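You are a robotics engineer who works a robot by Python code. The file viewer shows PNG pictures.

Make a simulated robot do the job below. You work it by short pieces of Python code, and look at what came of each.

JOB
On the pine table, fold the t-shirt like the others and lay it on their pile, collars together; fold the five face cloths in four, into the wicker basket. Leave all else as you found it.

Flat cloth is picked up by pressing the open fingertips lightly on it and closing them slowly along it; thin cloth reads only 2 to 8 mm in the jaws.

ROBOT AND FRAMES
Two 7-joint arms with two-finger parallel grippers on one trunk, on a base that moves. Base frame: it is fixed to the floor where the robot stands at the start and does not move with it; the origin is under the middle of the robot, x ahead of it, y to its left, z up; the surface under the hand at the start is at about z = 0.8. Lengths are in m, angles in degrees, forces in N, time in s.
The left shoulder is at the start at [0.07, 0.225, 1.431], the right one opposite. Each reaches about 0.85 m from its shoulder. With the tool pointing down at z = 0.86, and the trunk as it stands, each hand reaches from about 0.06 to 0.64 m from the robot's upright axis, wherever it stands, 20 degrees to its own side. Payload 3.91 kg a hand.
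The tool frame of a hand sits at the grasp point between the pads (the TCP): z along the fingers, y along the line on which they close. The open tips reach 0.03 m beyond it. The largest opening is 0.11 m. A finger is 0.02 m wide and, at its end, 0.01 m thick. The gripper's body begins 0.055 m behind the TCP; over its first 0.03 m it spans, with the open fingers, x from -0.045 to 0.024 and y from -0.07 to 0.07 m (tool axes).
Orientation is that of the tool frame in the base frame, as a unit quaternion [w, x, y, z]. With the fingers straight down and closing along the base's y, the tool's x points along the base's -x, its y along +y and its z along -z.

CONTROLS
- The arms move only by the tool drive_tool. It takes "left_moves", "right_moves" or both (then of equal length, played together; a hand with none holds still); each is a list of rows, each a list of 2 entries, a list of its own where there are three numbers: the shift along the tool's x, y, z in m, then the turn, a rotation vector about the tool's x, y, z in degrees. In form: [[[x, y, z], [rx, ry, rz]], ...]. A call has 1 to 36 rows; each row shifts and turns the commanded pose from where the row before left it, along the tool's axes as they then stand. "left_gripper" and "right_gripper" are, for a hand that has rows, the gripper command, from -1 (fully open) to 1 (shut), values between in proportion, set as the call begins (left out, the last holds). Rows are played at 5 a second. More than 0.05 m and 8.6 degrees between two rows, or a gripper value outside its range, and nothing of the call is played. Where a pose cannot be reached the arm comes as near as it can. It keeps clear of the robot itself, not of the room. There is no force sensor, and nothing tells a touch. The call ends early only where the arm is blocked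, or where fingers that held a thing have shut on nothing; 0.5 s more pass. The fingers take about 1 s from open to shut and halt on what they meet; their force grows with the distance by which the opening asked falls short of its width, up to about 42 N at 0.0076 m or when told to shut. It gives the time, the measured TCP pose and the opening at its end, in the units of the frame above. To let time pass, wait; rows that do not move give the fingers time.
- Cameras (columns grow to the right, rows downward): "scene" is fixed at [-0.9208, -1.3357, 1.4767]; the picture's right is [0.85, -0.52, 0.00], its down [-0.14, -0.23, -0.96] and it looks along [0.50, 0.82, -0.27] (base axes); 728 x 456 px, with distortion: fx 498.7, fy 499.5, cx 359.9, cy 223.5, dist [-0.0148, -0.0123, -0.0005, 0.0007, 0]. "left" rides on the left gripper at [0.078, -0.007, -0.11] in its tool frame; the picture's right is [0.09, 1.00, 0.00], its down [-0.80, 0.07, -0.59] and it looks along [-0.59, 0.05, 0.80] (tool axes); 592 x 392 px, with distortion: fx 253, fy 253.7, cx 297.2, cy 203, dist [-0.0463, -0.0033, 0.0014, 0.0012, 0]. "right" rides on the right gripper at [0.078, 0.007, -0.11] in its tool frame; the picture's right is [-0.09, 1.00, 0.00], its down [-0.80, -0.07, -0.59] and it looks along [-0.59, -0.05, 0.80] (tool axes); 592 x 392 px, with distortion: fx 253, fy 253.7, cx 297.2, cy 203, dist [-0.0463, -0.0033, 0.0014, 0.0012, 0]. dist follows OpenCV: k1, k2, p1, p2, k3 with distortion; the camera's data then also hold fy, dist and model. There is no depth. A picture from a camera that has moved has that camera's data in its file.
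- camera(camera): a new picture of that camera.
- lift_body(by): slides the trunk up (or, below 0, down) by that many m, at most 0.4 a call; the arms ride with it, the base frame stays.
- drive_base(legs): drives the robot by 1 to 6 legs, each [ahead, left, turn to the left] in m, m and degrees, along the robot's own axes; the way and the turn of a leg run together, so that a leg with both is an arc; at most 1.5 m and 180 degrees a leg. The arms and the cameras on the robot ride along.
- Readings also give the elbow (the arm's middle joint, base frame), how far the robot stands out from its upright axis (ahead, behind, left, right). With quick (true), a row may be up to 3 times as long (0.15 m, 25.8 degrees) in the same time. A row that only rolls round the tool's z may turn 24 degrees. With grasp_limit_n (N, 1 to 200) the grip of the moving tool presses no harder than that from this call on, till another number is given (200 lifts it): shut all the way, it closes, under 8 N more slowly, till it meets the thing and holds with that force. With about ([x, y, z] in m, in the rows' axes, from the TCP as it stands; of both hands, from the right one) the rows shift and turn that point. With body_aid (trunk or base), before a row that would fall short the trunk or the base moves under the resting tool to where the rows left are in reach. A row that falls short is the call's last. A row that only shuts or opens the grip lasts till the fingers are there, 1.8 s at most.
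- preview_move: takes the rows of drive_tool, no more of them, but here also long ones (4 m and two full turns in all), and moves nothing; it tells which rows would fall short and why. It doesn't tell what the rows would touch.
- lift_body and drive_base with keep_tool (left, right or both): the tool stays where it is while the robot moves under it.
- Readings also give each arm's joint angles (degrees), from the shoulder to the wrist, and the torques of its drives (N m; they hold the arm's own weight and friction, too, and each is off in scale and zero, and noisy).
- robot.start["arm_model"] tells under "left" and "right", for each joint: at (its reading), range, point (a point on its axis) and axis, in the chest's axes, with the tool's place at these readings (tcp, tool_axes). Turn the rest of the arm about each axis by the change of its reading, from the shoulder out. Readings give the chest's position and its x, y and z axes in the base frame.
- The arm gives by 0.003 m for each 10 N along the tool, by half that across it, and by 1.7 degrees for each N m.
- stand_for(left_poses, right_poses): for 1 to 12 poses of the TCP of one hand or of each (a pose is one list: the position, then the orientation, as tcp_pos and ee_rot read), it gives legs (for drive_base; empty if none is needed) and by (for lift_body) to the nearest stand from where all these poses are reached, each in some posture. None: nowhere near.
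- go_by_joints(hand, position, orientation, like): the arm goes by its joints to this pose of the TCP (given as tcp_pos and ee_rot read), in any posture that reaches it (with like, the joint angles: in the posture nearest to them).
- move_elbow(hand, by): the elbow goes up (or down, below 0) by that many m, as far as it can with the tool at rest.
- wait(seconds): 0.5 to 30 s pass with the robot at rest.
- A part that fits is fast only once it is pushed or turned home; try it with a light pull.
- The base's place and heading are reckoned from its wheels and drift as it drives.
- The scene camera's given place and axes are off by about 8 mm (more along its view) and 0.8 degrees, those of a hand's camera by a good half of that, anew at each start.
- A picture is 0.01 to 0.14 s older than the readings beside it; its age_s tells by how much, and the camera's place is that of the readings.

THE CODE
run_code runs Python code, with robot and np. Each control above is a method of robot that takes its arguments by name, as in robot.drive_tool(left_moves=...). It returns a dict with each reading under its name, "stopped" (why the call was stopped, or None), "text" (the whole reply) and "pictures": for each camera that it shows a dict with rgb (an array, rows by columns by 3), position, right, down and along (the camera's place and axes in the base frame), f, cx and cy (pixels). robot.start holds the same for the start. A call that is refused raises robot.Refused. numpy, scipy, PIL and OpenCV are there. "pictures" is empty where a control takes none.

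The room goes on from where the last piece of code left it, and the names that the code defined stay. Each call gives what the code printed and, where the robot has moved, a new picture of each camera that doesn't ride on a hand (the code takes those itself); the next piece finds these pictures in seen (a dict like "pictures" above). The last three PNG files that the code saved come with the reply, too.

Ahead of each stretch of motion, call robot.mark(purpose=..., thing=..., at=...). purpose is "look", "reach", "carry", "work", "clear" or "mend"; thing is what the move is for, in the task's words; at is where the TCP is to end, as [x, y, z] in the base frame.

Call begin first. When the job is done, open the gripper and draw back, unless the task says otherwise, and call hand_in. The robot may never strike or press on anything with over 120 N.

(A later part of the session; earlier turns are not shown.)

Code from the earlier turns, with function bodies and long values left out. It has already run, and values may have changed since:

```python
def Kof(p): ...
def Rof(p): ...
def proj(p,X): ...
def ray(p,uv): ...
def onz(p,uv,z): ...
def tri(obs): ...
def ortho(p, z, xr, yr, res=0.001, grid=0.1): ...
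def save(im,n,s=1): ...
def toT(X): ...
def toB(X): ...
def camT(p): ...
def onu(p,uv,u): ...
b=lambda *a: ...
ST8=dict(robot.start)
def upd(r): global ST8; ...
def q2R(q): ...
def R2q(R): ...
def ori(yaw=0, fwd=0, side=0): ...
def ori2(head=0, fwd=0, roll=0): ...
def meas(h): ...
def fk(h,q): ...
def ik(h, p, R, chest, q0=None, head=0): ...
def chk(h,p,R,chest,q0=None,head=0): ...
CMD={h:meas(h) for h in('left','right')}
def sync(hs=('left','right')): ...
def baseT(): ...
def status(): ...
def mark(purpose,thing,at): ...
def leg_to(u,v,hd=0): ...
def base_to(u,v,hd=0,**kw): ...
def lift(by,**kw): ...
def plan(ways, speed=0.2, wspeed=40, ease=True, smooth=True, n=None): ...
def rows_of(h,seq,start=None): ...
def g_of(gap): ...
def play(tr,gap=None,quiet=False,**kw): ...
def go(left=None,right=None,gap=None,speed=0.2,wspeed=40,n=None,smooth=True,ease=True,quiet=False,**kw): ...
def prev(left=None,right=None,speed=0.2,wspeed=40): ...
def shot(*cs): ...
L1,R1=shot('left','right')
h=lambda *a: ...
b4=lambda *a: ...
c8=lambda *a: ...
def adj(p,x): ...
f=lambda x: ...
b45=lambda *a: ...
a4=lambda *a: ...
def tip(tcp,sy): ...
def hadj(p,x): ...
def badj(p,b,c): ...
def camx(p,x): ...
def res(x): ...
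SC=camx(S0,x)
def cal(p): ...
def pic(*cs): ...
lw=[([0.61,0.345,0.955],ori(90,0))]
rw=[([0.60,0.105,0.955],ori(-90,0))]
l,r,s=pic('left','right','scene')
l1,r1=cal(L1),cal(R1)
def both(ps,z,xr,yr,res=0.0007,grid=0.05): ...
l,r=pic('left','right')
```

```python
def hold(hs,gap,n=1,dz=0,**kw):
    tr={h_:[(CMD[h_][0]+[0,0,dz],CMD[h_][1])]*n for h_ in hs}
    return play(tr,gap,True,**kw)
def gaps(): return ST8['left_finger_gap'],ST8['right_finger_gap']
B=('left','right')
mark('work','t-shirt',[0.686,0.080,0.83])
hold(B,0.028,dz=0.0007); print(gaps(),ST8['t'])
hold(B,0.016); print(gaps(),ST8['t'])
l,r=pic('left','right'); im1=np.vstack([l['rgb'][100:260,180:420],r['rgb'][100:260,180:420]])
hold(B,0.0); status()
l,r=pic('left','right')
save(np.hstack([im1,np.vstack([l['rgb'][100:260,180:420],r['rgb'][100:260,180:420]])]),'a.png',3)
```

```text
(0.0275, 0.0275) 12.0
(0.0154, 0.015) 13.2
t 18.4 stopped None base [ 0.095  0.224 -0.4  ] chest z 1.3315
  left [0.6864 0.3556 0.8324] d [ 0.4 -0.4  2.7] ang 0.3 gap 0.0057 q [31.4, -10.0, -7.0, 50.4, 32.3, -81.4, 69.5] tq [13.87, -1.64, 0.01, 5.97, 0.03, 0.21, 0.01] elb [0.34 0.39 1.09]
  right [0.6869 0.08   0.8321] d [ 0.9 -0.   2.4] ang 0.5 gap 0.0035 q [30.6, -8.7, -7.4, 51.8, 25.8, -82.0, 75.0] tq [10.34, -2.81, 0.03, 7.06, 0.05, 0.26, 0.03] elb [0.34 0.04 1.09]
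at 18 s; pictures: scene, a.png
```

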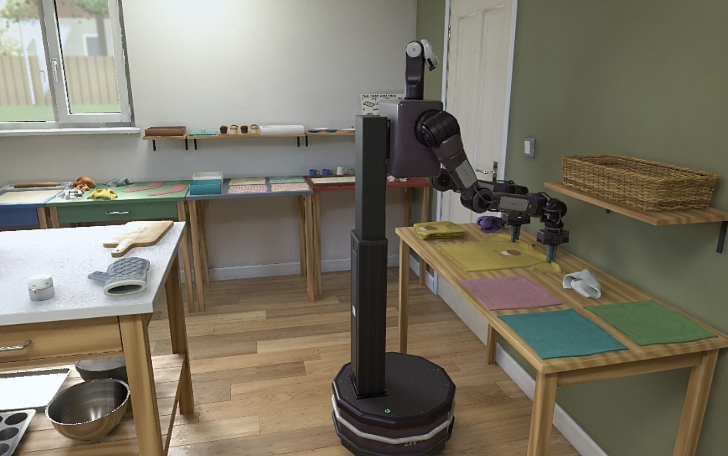

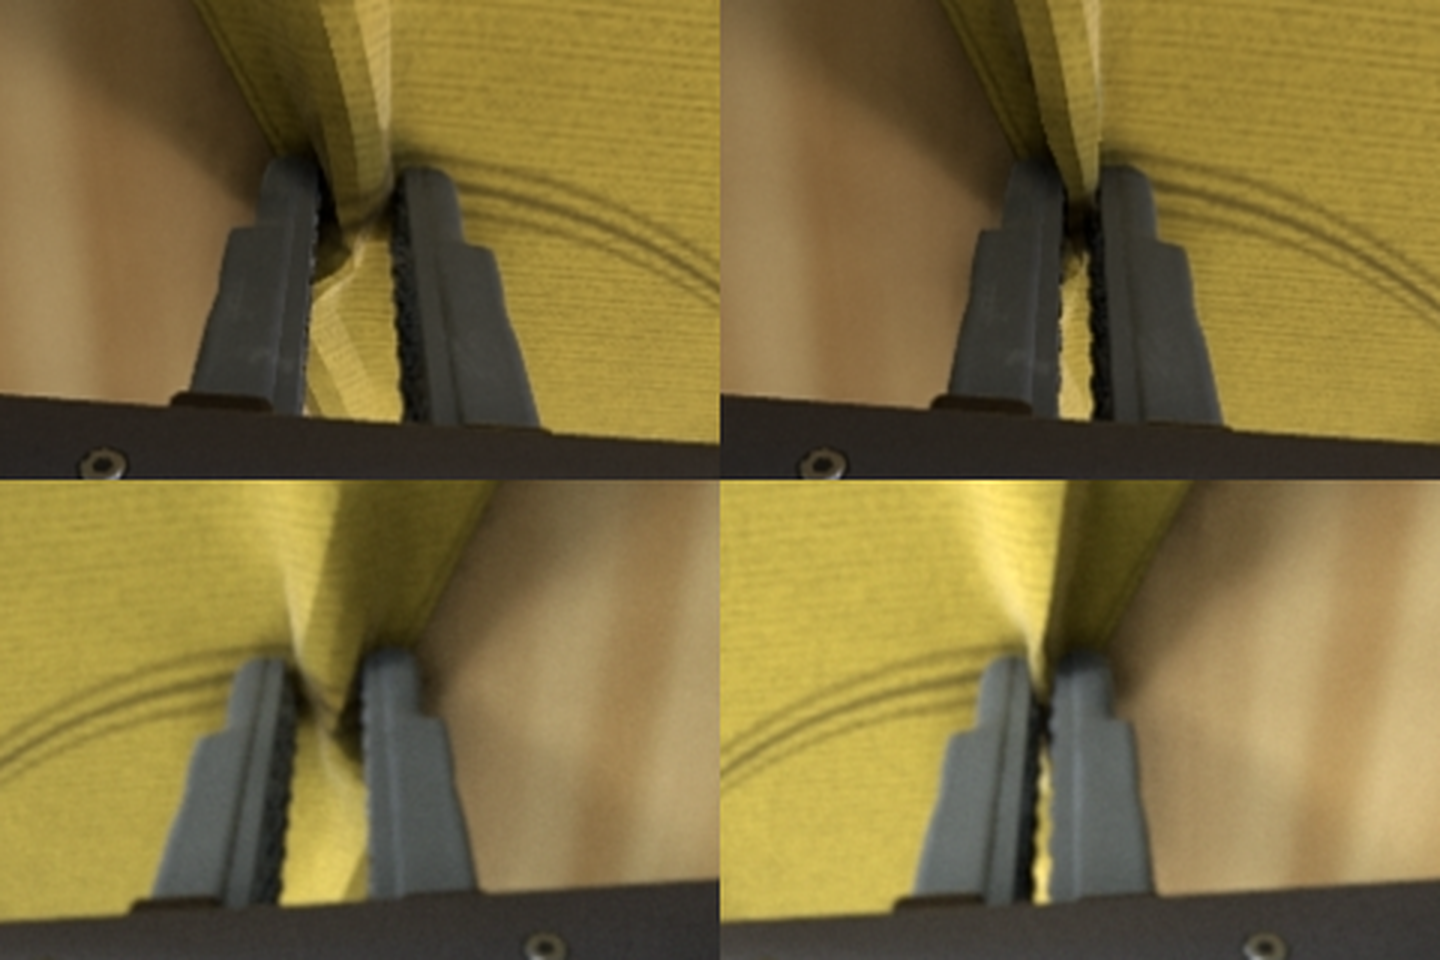

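```python
def sym(pts,vc,hw,yaw=90):
    # pts: (u,dv,z,fwd)
    return [([u,vc+dv+hw,z],ori(yaw,f)) for u,dv,z,f in pts],[([u,vc+dv-hw,z],ori(-yaw,f)) for u,dv,z,f in pts]
lw,rw=sym([(0.675,0.003,0.86,3),(0.63,0.02,0.96,22),(0.64,0.03,1.08,40),(0.72,0.03,1.215,55)],0.218,0.137)
prev(lw,rw)
mark('work','t-shirt',rw[-1][0])
go(lw[:2],rw[:2],speed=0.15)
l,r,s=pic('left','right','scene')
save(np.hstack([l['rgb'],r['rgb']]),'a.png',1.3); save(s['rgb'][130:300,400:728],'c.png',4)
```

```text
11 rows; every row is in reach
t 19.9 stopped None base [ 0.095  0.224 -0.4  ] chest z 1.3314
  left [0.6298 0.3752 0.9591] d [-0.2  0.2 -0.9] ang 0.3 gap 0.0031 q [9.9, 4.0, -23.0, 101.5, 46.9, -88.4, 66.5] tq [12.61, -1.26, 2.18, 8.41, -0.22, 0.47, 0.01] elb [0.24 0.46 1.04]
  right [0.6296 0.1013 0.9591] d [-0.4  0.3 -0.9] ang 0.4 gap 0.0033 q [11.3, 4.1, -27.7, 100.3, 40.6, -88.4, 77.3] tq [9.2, -3.89, 2.18, 9.55, -0.15, 0.5, -0.02] elb [ 0.24 -0.02  1.04]
at 22 s; pictures: scene, a.png, c.png
```

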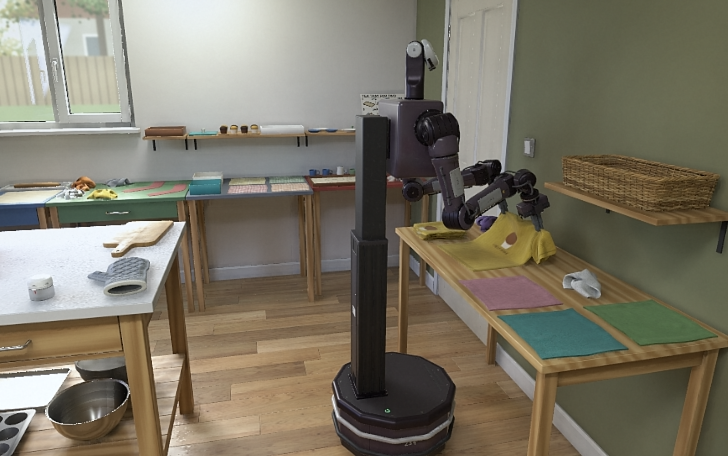

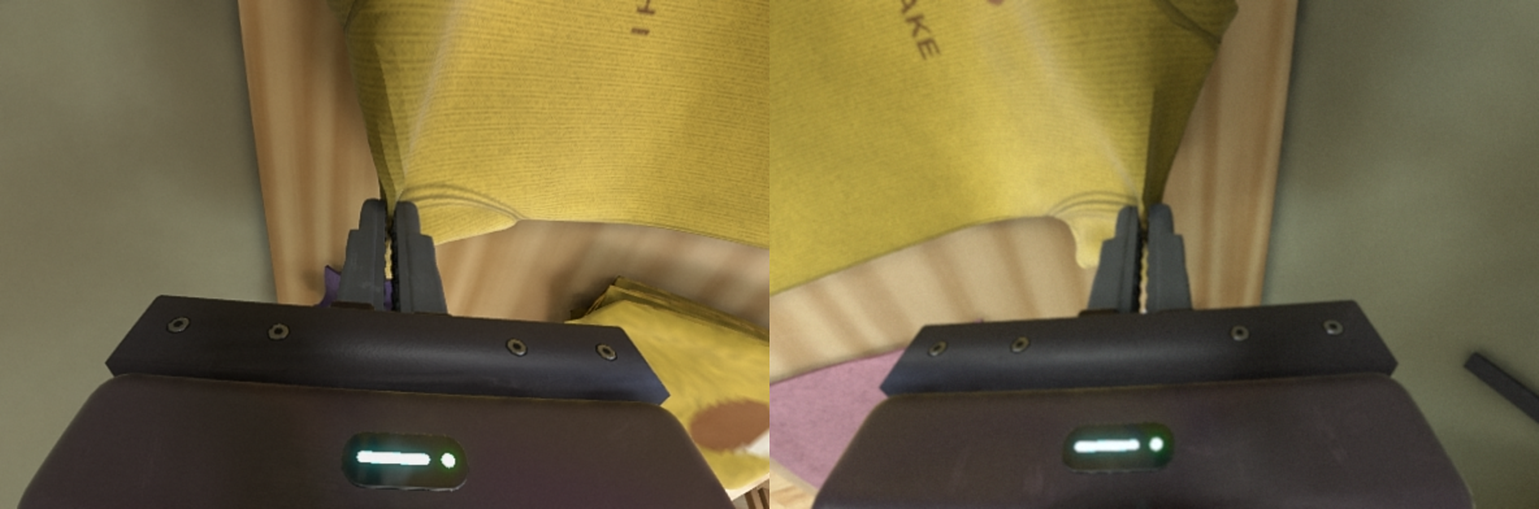

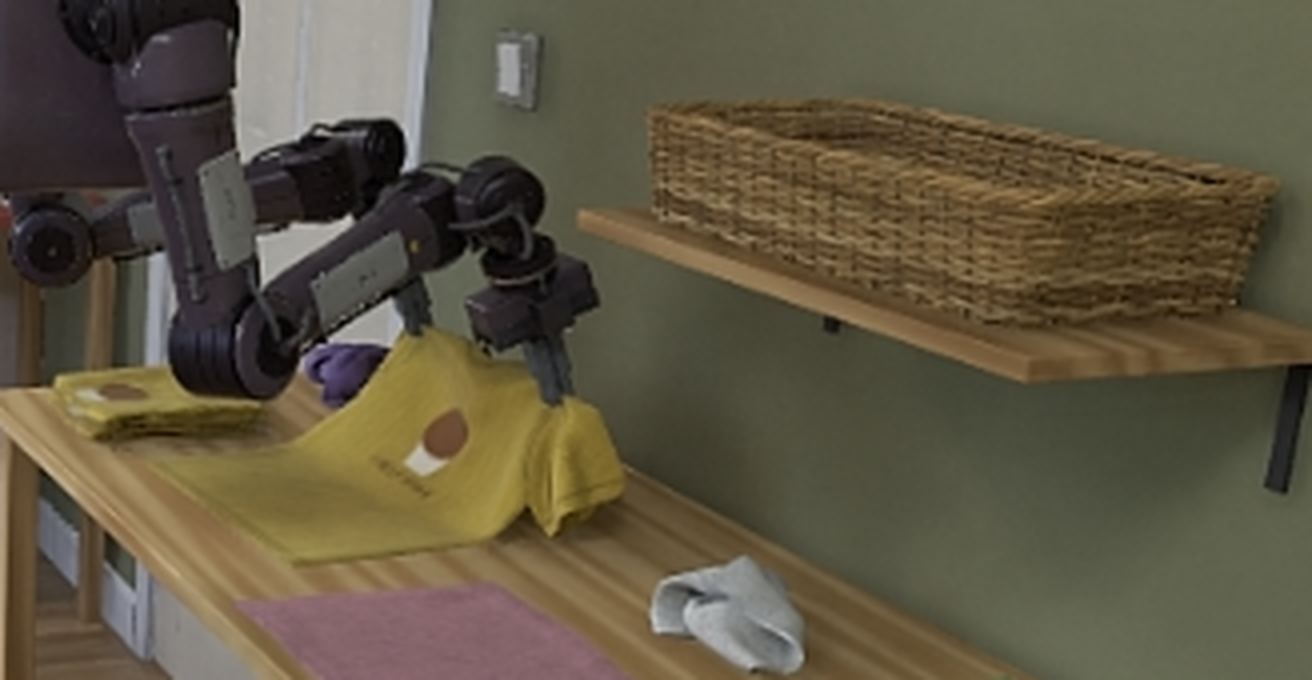

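```python
print('bracket',tri([(r,((1469-770)/1.3,358/1.3)),(SC,b45(845,373))]))
go(lw[2:],rw[2:],speed=0.15)
l,r,s=pic('left','right','scene')
save(np.hstack([l['rgb'],r['rgb']]),'a.png',1.3); save(s['rgb'][100:300,400:728],'c.png',4)
```

```text
bracket (array([ 0.8393, -0.0215,  1.0179]), [array([-1.2, -0.6]), array([ 0.1, -0.2])])
t 27.5 stopped None base [ 0.095  0.224 -0.4  ] chest z 1.3314
  left [0.7199 0.3865 1.2138] d [-0.1  1.5 -1.2] ang 0.2 gap 0.0031 q [30.2, 7.6, -23.4, 112.2, 46.4, -84.9, 68.3] tq [14.92, -0.51, 3.44, 6.96, -0.33, 0.99, 0.03] elb [0.34 0.48 1.08]
  right [0.7195 0.1105 1.2144] d [-0.5 -0.5 -0.6] ang 0.3 gap 0.0033 q [35.7, 11.1, -35.3, 109.5, 42.9, -86.1, 84.0] tq [11.33, -2.51, 5.42, 7.21, -0.1, 1.03, 0.04] elb [ 0.35 -0.05  1.1 ]
at 29 s; pictures: scene, a.png, c.png
```

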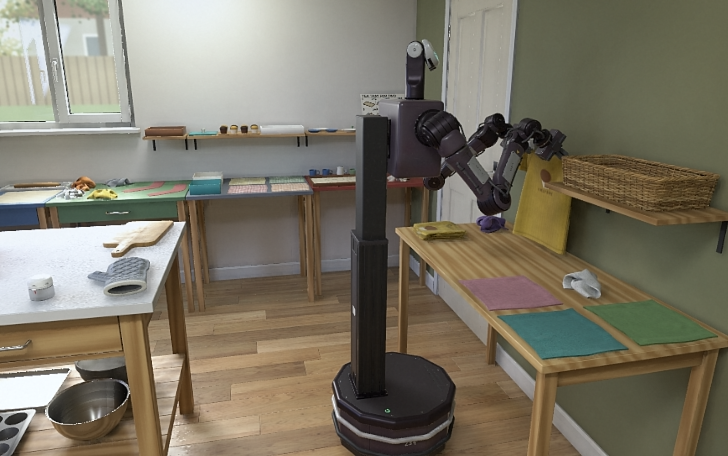

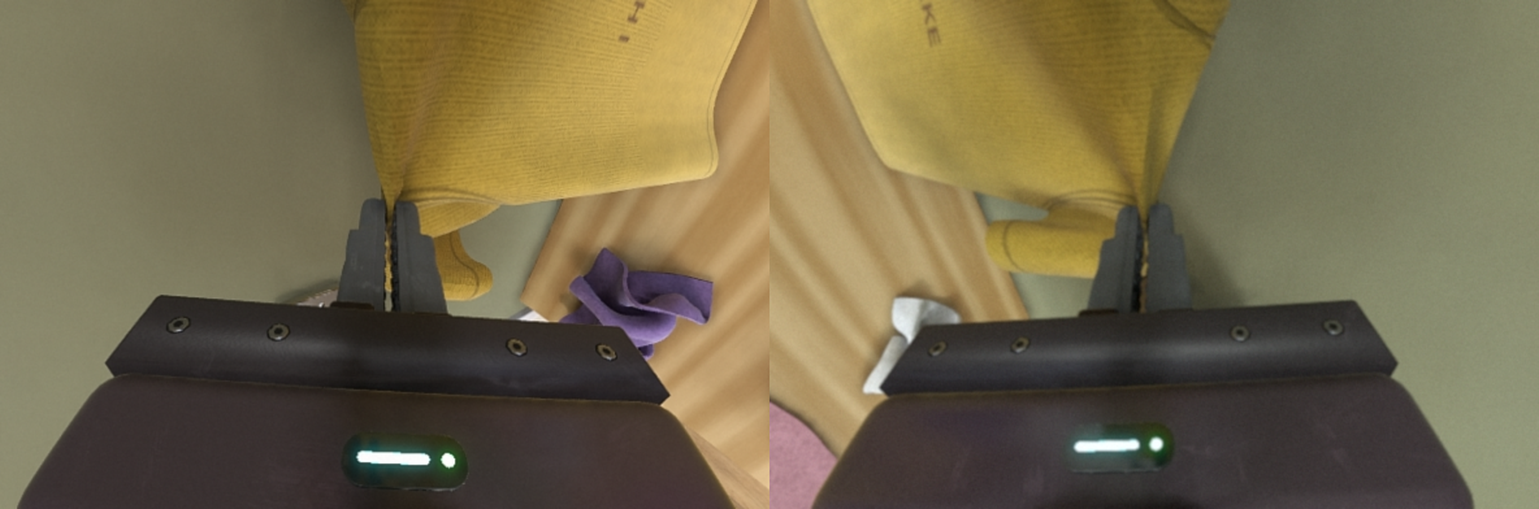

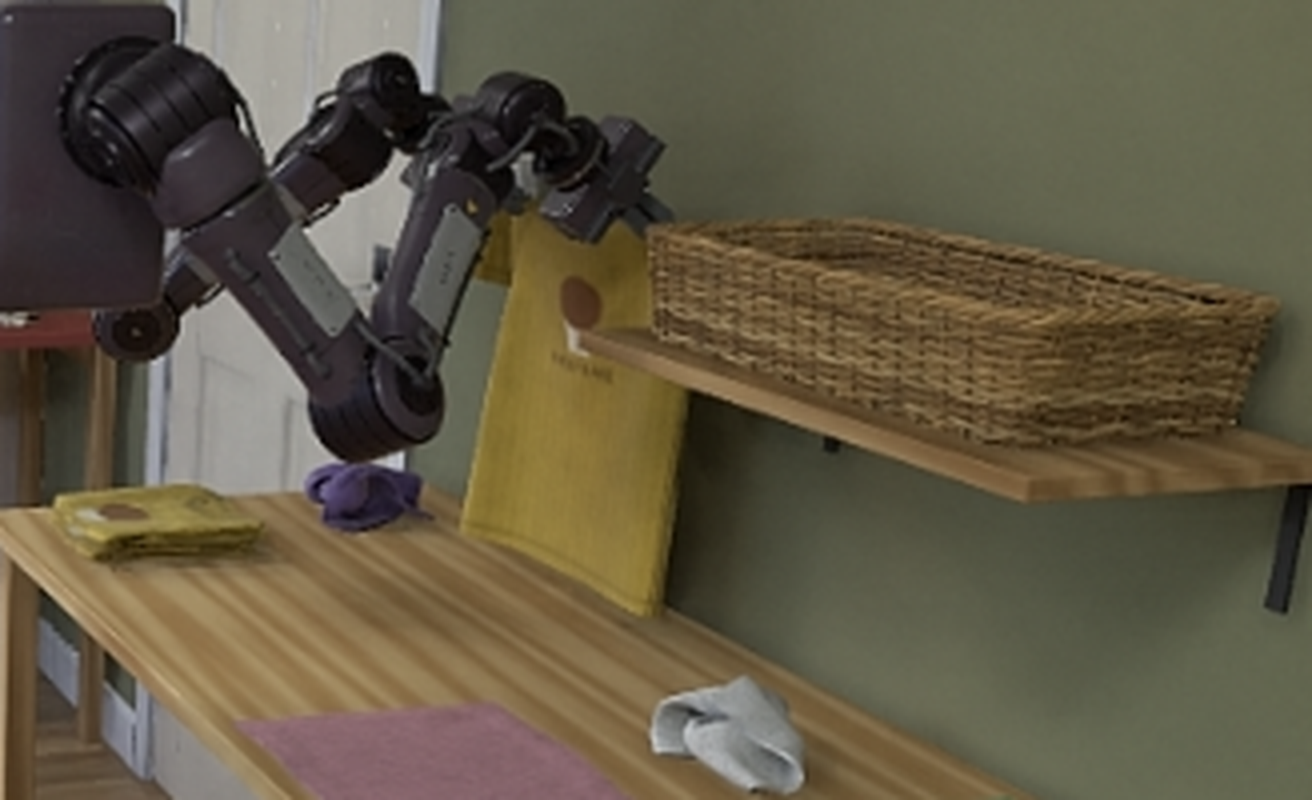

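```python
c4=lambda *a: np.array(a)/4+[400,100]-0.375
print(tri([(l,(716/1.3,177/1.3)),(s,c4(462,535))]),tri([(r,((885-770)/1.3,166/1.3)),(s,c4(655,617))]))
lw,rw=sym([(0.68,0.02,1.175,54),(0.52,0.012,1.02,46),(0.37,0.006,0.875,36)],0.218,0.137)
prev(lw,rw)
mark('work','t-shirt',rw[-1][0])
go(lw,rw,speed=0.14)
l,r,s=pic('left','right','scene')
save(np.hstack([l['rgb'],r['rgb']]),'a.png',1.3); save(s['rgb'][130:300,380:680],'c.png',4.5)
```

```text
(array([0.6972, 0.3897, 0.8269]), [array([-5.6, -7.1]), array([-2.7, -0.2])]) (array([0.7483, 0.0923, 0.8232]), [array([4.7, 0.7]), array([-1.6,  0.3])])
13 rows; every row is in reach
t 34.8 stopped None base [ 0.095  0.224 -0.4  ] chest z 1.3313
  left [0.3696 0.3605 0.8742] d [-0.4 -0.5 -0.8] ang 0.1 gap 0.0031 q [-28.1, 38.4, -55.3, 126.0, 56.5, -45.3, 100.1] tq [-0.45, 2.74, 1.29, 8.47, 0.38, 0.44, 0.01] elb [0.07 0.62 1.11]
  right [0.3698 0.0875 0.8741] d [-0.2  0.5 -0.9] ang 0.3 gap 0.0033 q [8.2, 47.2, -95.5, 123.9, 72.5, -56.3, 115.0] tq [1.5, 3.98, 2.2, 8.49, 0.58, 0.4, 0.02] elb [ 0.2  -0.21  1.12]
at 35 s; pictures: scene, a.png, c.png
```

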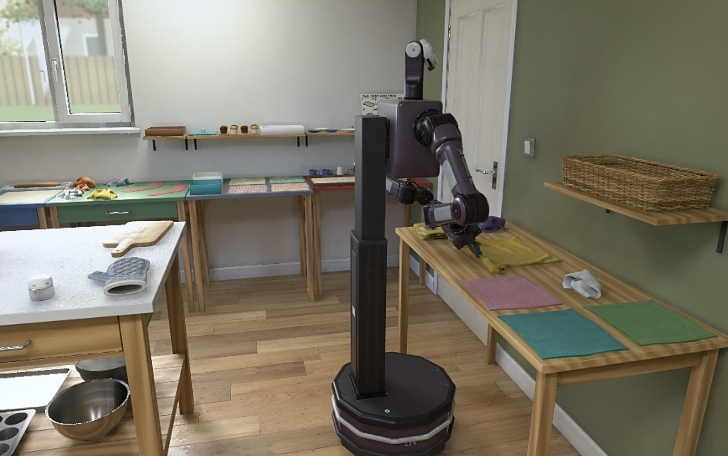

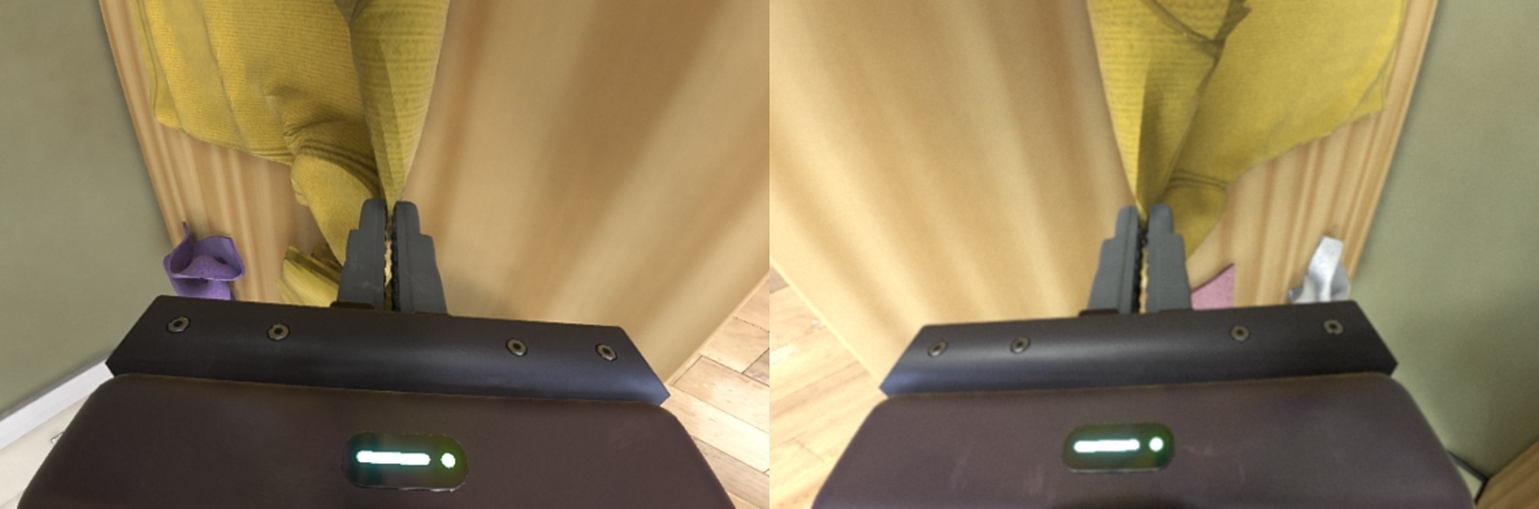

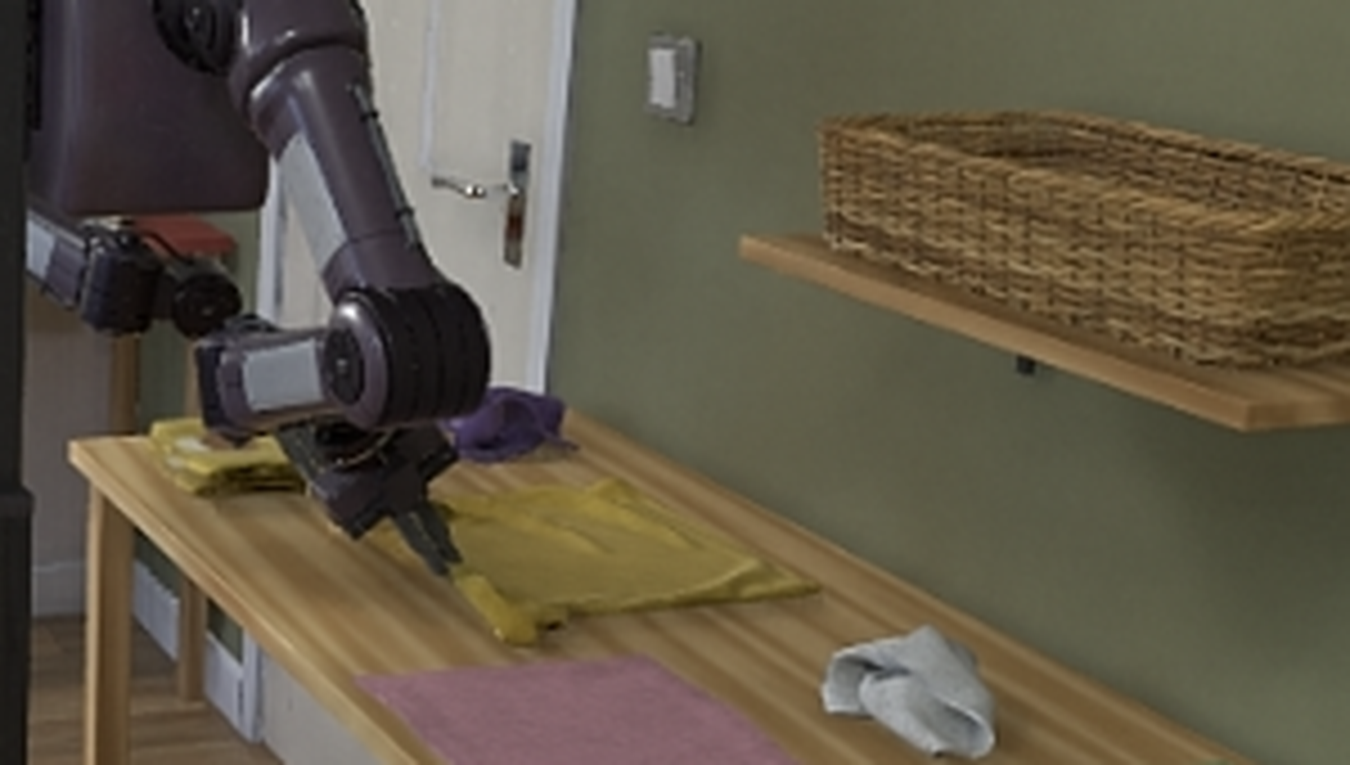

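```python
save(both([l,r],0.803,(0.25,0.85),[(0.2,0.6),(-0.15,0.25)],0.0006),'a.png')
save(l['rgb'][:260,:400],'b.png',3); save(r['rgb'][:260,192:],'c.png',3)
```

```text
at 35 s; pictures: a.png, b.png, c.png
```

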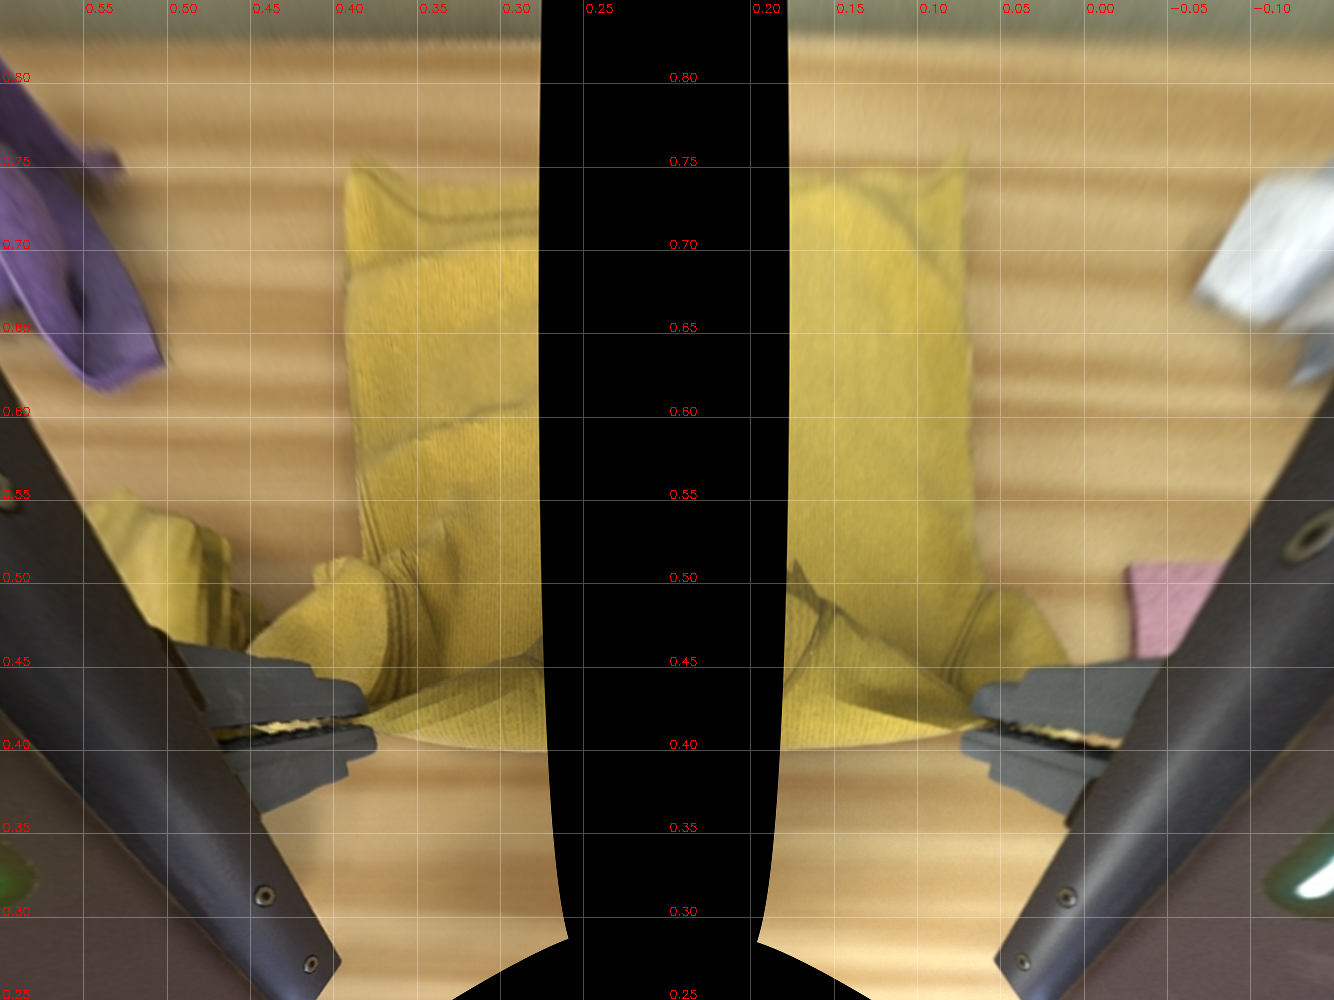

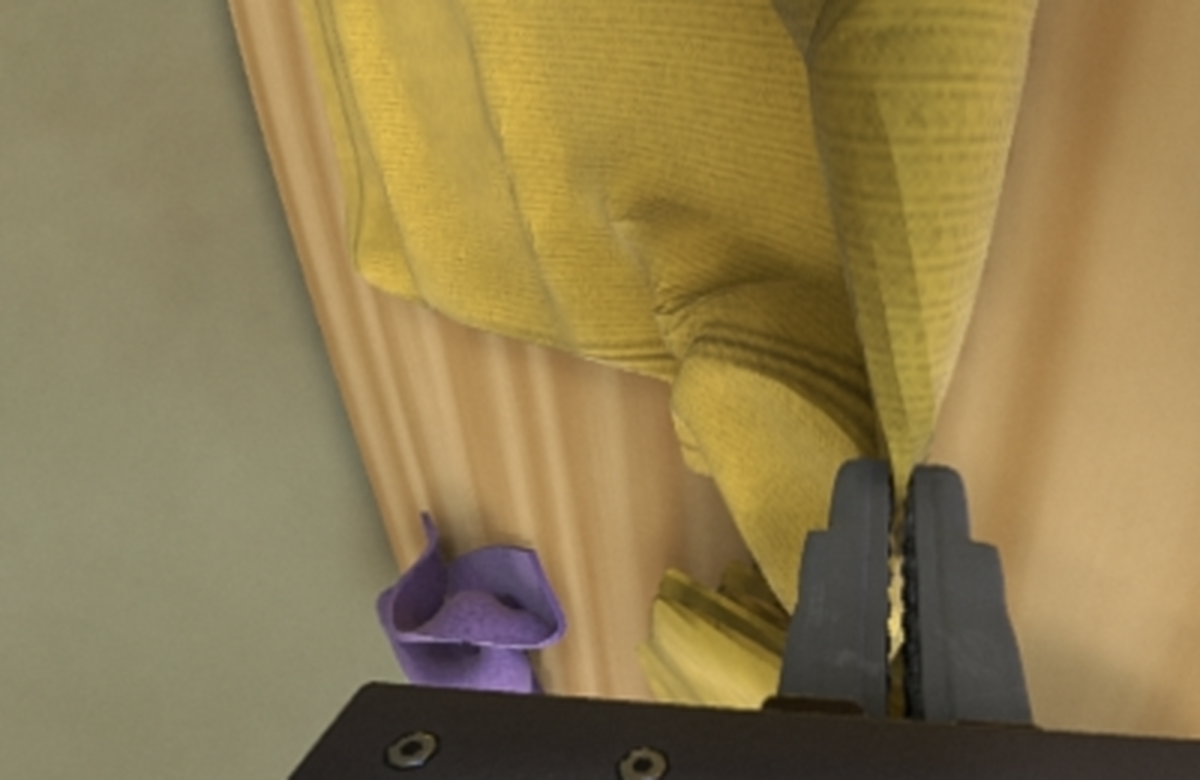

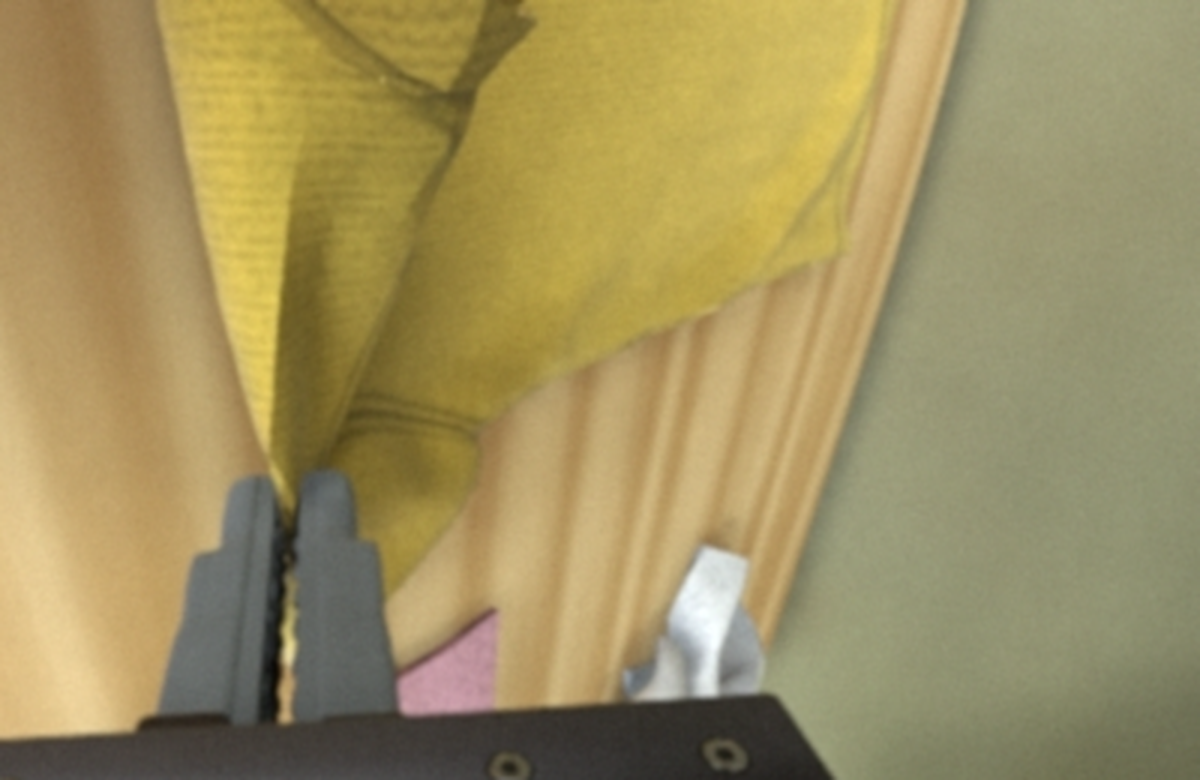

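```python
lw,rw=sym([(0.345,0.004,0.856,34),(0.328,0.004,0.845,32)],0.218,0.1385)
prev(lw,rw)
go(lw,rw,speed=0.08)
mark('clear','t-shirt',[0.30,0.083,0.86])
hold(B,0.035)
l,r,s=pic('left','right','scene')
save(np.hstack([l['rgb'],r['rgb']]),'a.png',1.3); save(both([l,r],0.803,(0.25,0.85),[(0.2,0.6),(-0.15,0.25)],0.0006),'b.png')
```

```text
2 rows; every row is in reach
t 36.4 stopped None base [ 0.095  0.224 -0.4  ] chest z 1.3309
  left [0.3272 0.3602 0.844 ] d [-0.8 -0.3 -1. ] ang 0.1 gap 0.0031 q [-31.9, 38.9, -56.6, 123.0, 55.0, -43.0, 103.8] tq [-1.01, 2.19, 0.73, 8.07, 0.38, 0.33, 0.02] elb [0.05 0.62 1.12]
  right [0.327  0.0849 0.844 ] d [-1.   1.4 -1. ] ang 0.3 gap 0.0033 q [5.0, 47.6, -98.1, 121.1, 70.3, -54.5, 120.2] tq [1.38, 5.23, 1.56, 8.73, 0.49, 0.33, 0.0] elb [ 0.18 -0.21  1.12]
at 38 s; pictures: scene, a.png, b.png
```

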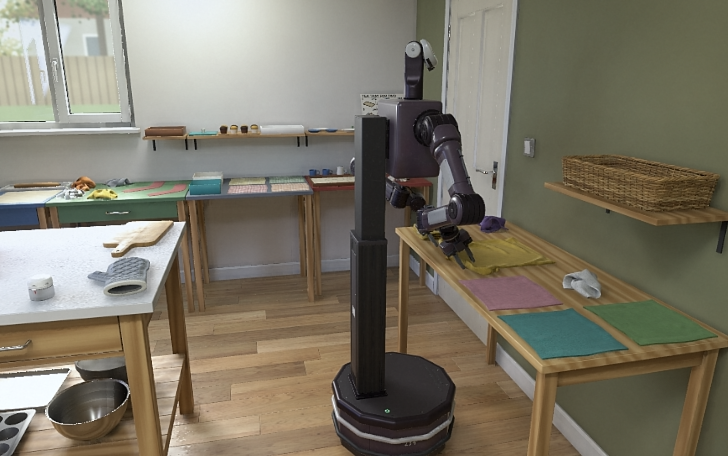

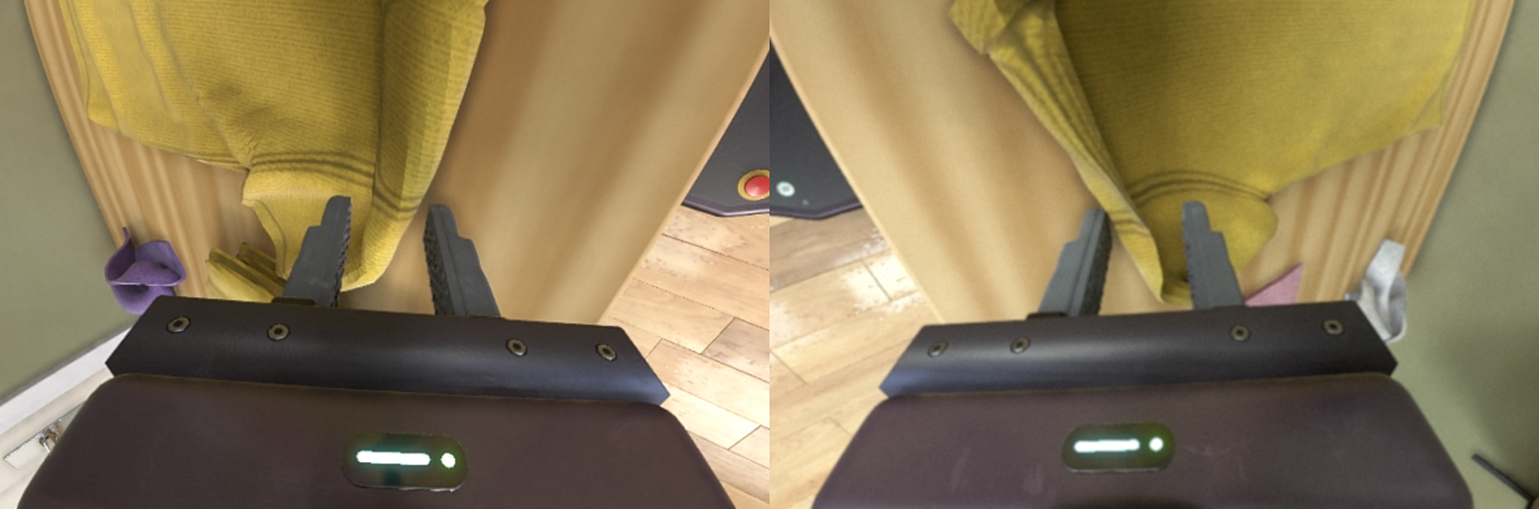

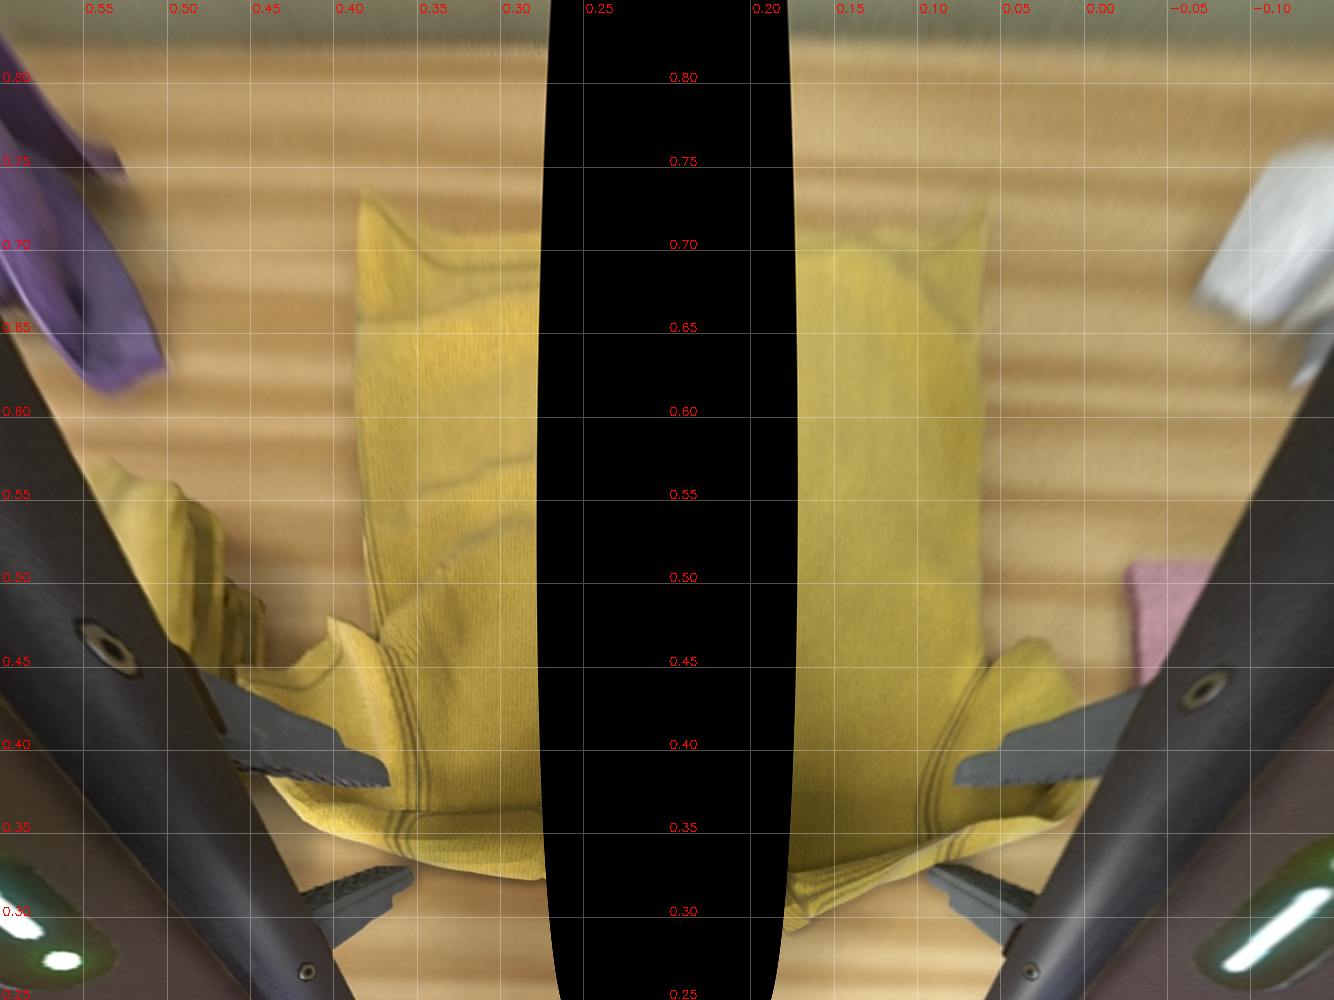

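```python
lw=[([0.335,0.352,0.8435],ori(90,10)),([0.30,0.335,0.841],ori(90,3)),([0.255,0.33,0.843],ori(90,0)),([0.25,0.335,0.86],ori(80,0))]
rw=[([0.335,0.092,0.8435],ori(-90,10)),([0.30,0.109,0.841],ori(-90,3)),([0.255,0.114,0.843],ori(-90,0)),([0.25,0.109,0.86],ori(-80,0))]
prev(lw,rw)
mark('work','t-shirt',rw[-1][0])
go(lw,rw,speed=0.08,wspeed=30)
mark('clear','t-shirt',[0.25,0.109,0.96])
lift(0.10)
l,r,s=pic('left','right','scene')
save(np.hstack([l['rgb'],r['rgb']]),'a.png',1.3); save(both([l,r],0.803,(0.2,0.8),[(0.2,0.6),(-0.15,0.25)],0.0006),'b.png'); save(s['rgb'][205:290,390:570],'c.png',8)
```

```text
8 rows; every row is in reach
t 41.9 stopped None base [ 0.095  0.224 -0.4  ] chest z 1.332
  left [0.2507 0.3339 0.8586] d [ 0.7 -1.1 -1.4] ang 0.3 gap 0.0352 q [-30.0, 38.6, -53.3, 130.2, 32.7, -81.4, 110.3] tq [-1.13, 1.71, 0.52, 8.18, -0.06, -0.02, -0.02] elb [0.06 0.62 1.12]
  right [0.25   0.1106 0.8586] d [ 0.   1.6 -1.4] ang 0.3 gap 0.0354 q [-33.5, 37.8, -41.1, 130.7, -7.5, -81.8, 140.9] tq [-1.14, 1.76, 0.24, 9.64, 0.02, 0.06, 0.04] elb [ 0.04 -0.18  1.12]
t 43.6 stopped None base [ 0.095  0.224 -0.4  ] chest z 1.4317
  left [0.2503 0.3341 0.9576] d [0. 0. 0.] ang 0.0 gap 0.0352 q [-30.4, 38.5, -52.8, 130.1, 31.9, -81.2, 110.7] tq [-0.6, 2.36, 0.09, 8.7, 0.1, -0.04, 0.05] elb [0.06 0.62 1.22]
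  right [0.2507 0.1105 0.9577] d [0. 0. 0.] ang 0.0 gap 0.0354 q [-33.7, 37.3, -39.9, 130.5, -11.0, -81.8, 143.3] tq [-1.55, 1.88, 0.49, 10.25, -0.05, -0.03, 0.0] elb [ 0.04 -0.17  1.22]
at 44 s; pictures: scene, a.png, b.png, c.png
```

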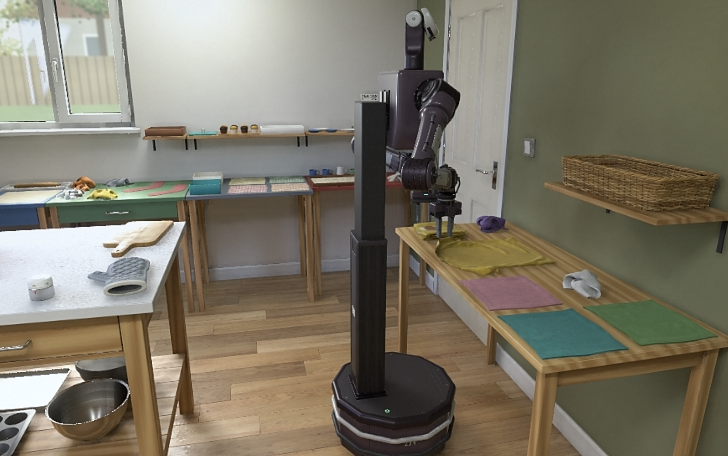

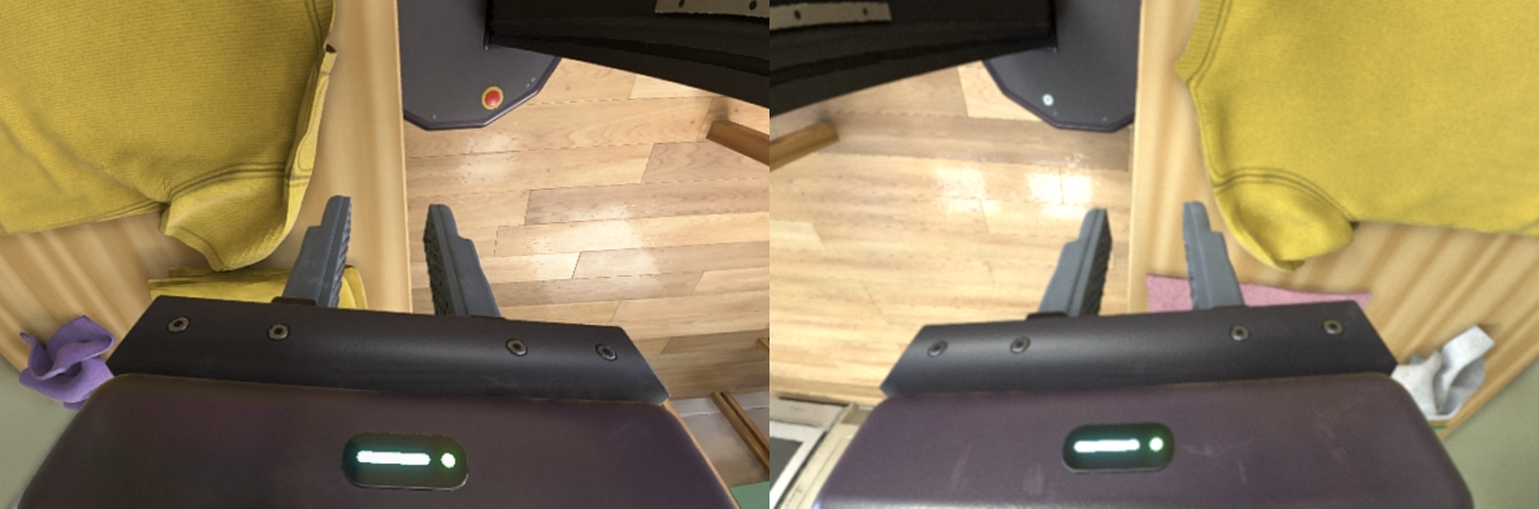

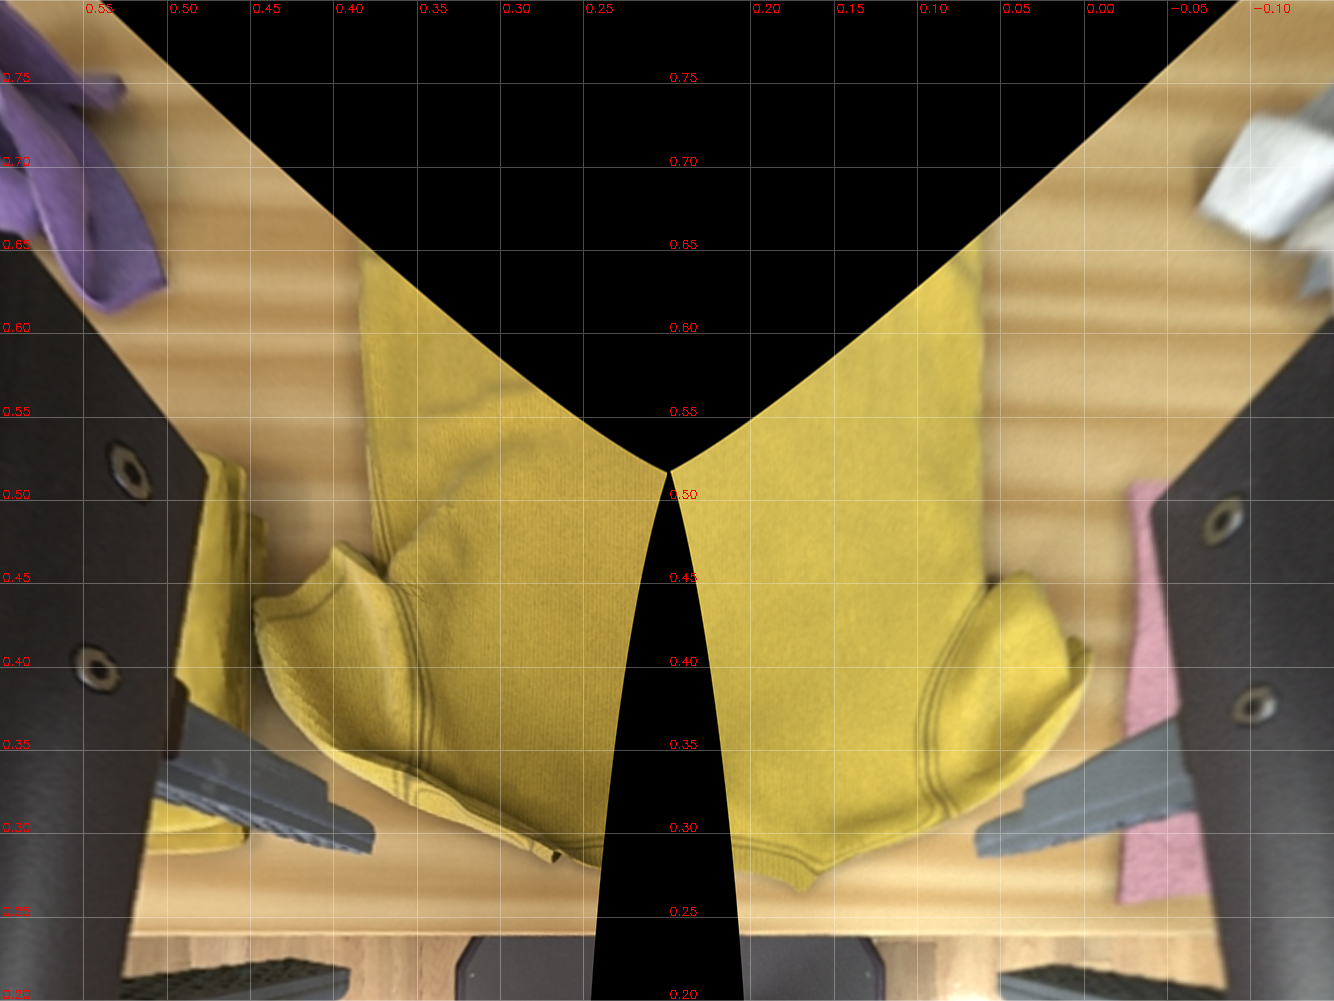

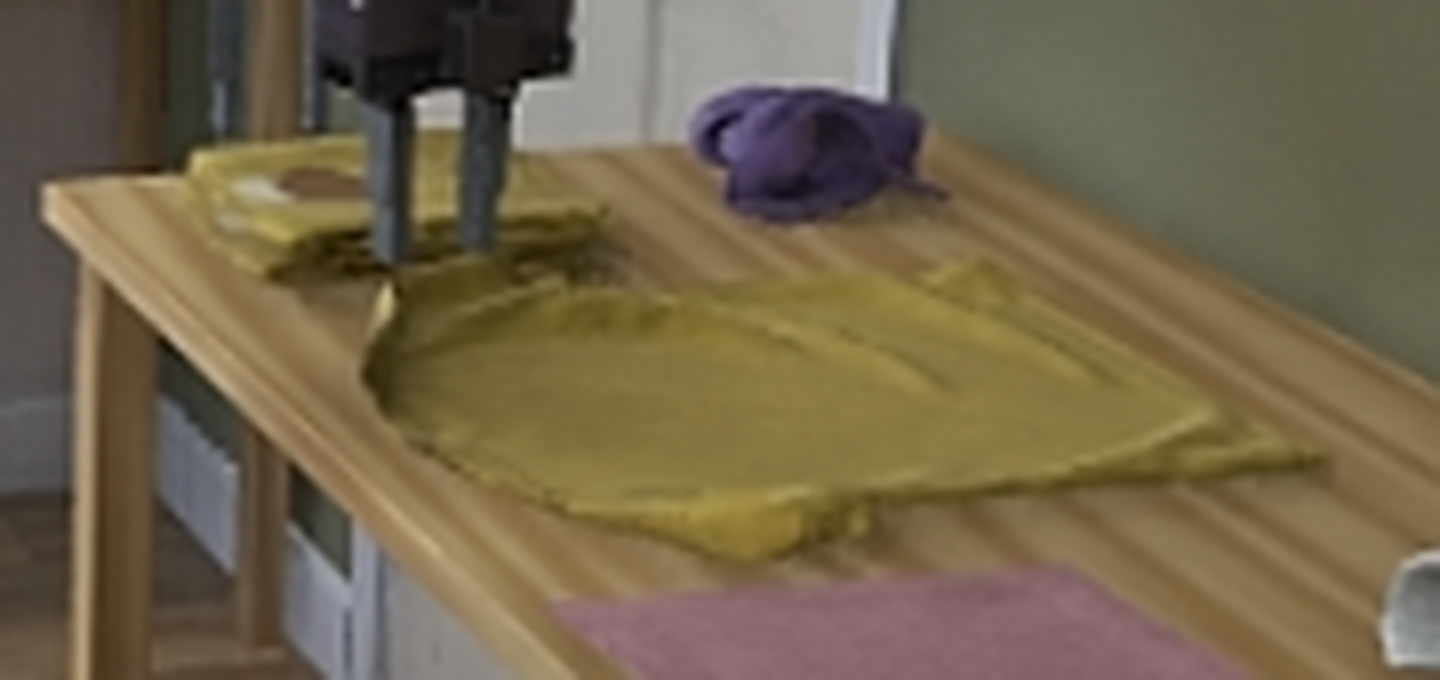

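```python
lA,rA=l,r
lw=[([0.42,0.405,0.915],ori(0,0))]
rw=[([0.41,0.04,0.915],ori(0,0))]
prev(lw,rw)
mark('reach','t-shirt sleeves',lw[-1][0])
go(lw,rw,gap=0.045)
l,r,s=pic('left','right','scene')
save(l['rgb'],'a.png',2); save(r['rgb'],'b.png',2); save(both([l,r],0.803,(0.25,0.8),[(0.2,0.6),(-0.15,0.25)],0.0006),'c.png')
```

```text
11 rows; every row is in reach
t 47.0 stopped None base [ 0.095  0.224 -0.4  ] chest z 1.4313
  left [0.4206 0.4044 0.9151] d [ 0.6 -0.6  0.1] ang 0.3 gap 0.0451 q [-23.5, 3.0, -4.5, 110.0, -17.8, -86.3, 23.3] tq [3.29, 0.68, 0.53, 8.9, 0.07, 0.03, 0.04] elb [0.07 0.46 1.15]
  right [0.4096 0.0403 0.9159] d [-0.4  0.3  0.9] ang 0.2 gap 0.0453 q [-19.2, 3.9, 1.1, 107.2, -61.9, -85.4, 61.8] tq [2.55, -0.3, 0.45, 9.6, 0.05, 0.05, 0.1] elb [ 0.09 -0.02  1.14]
at 47 s; pictures: scene, a.png, b.png, c.png
```

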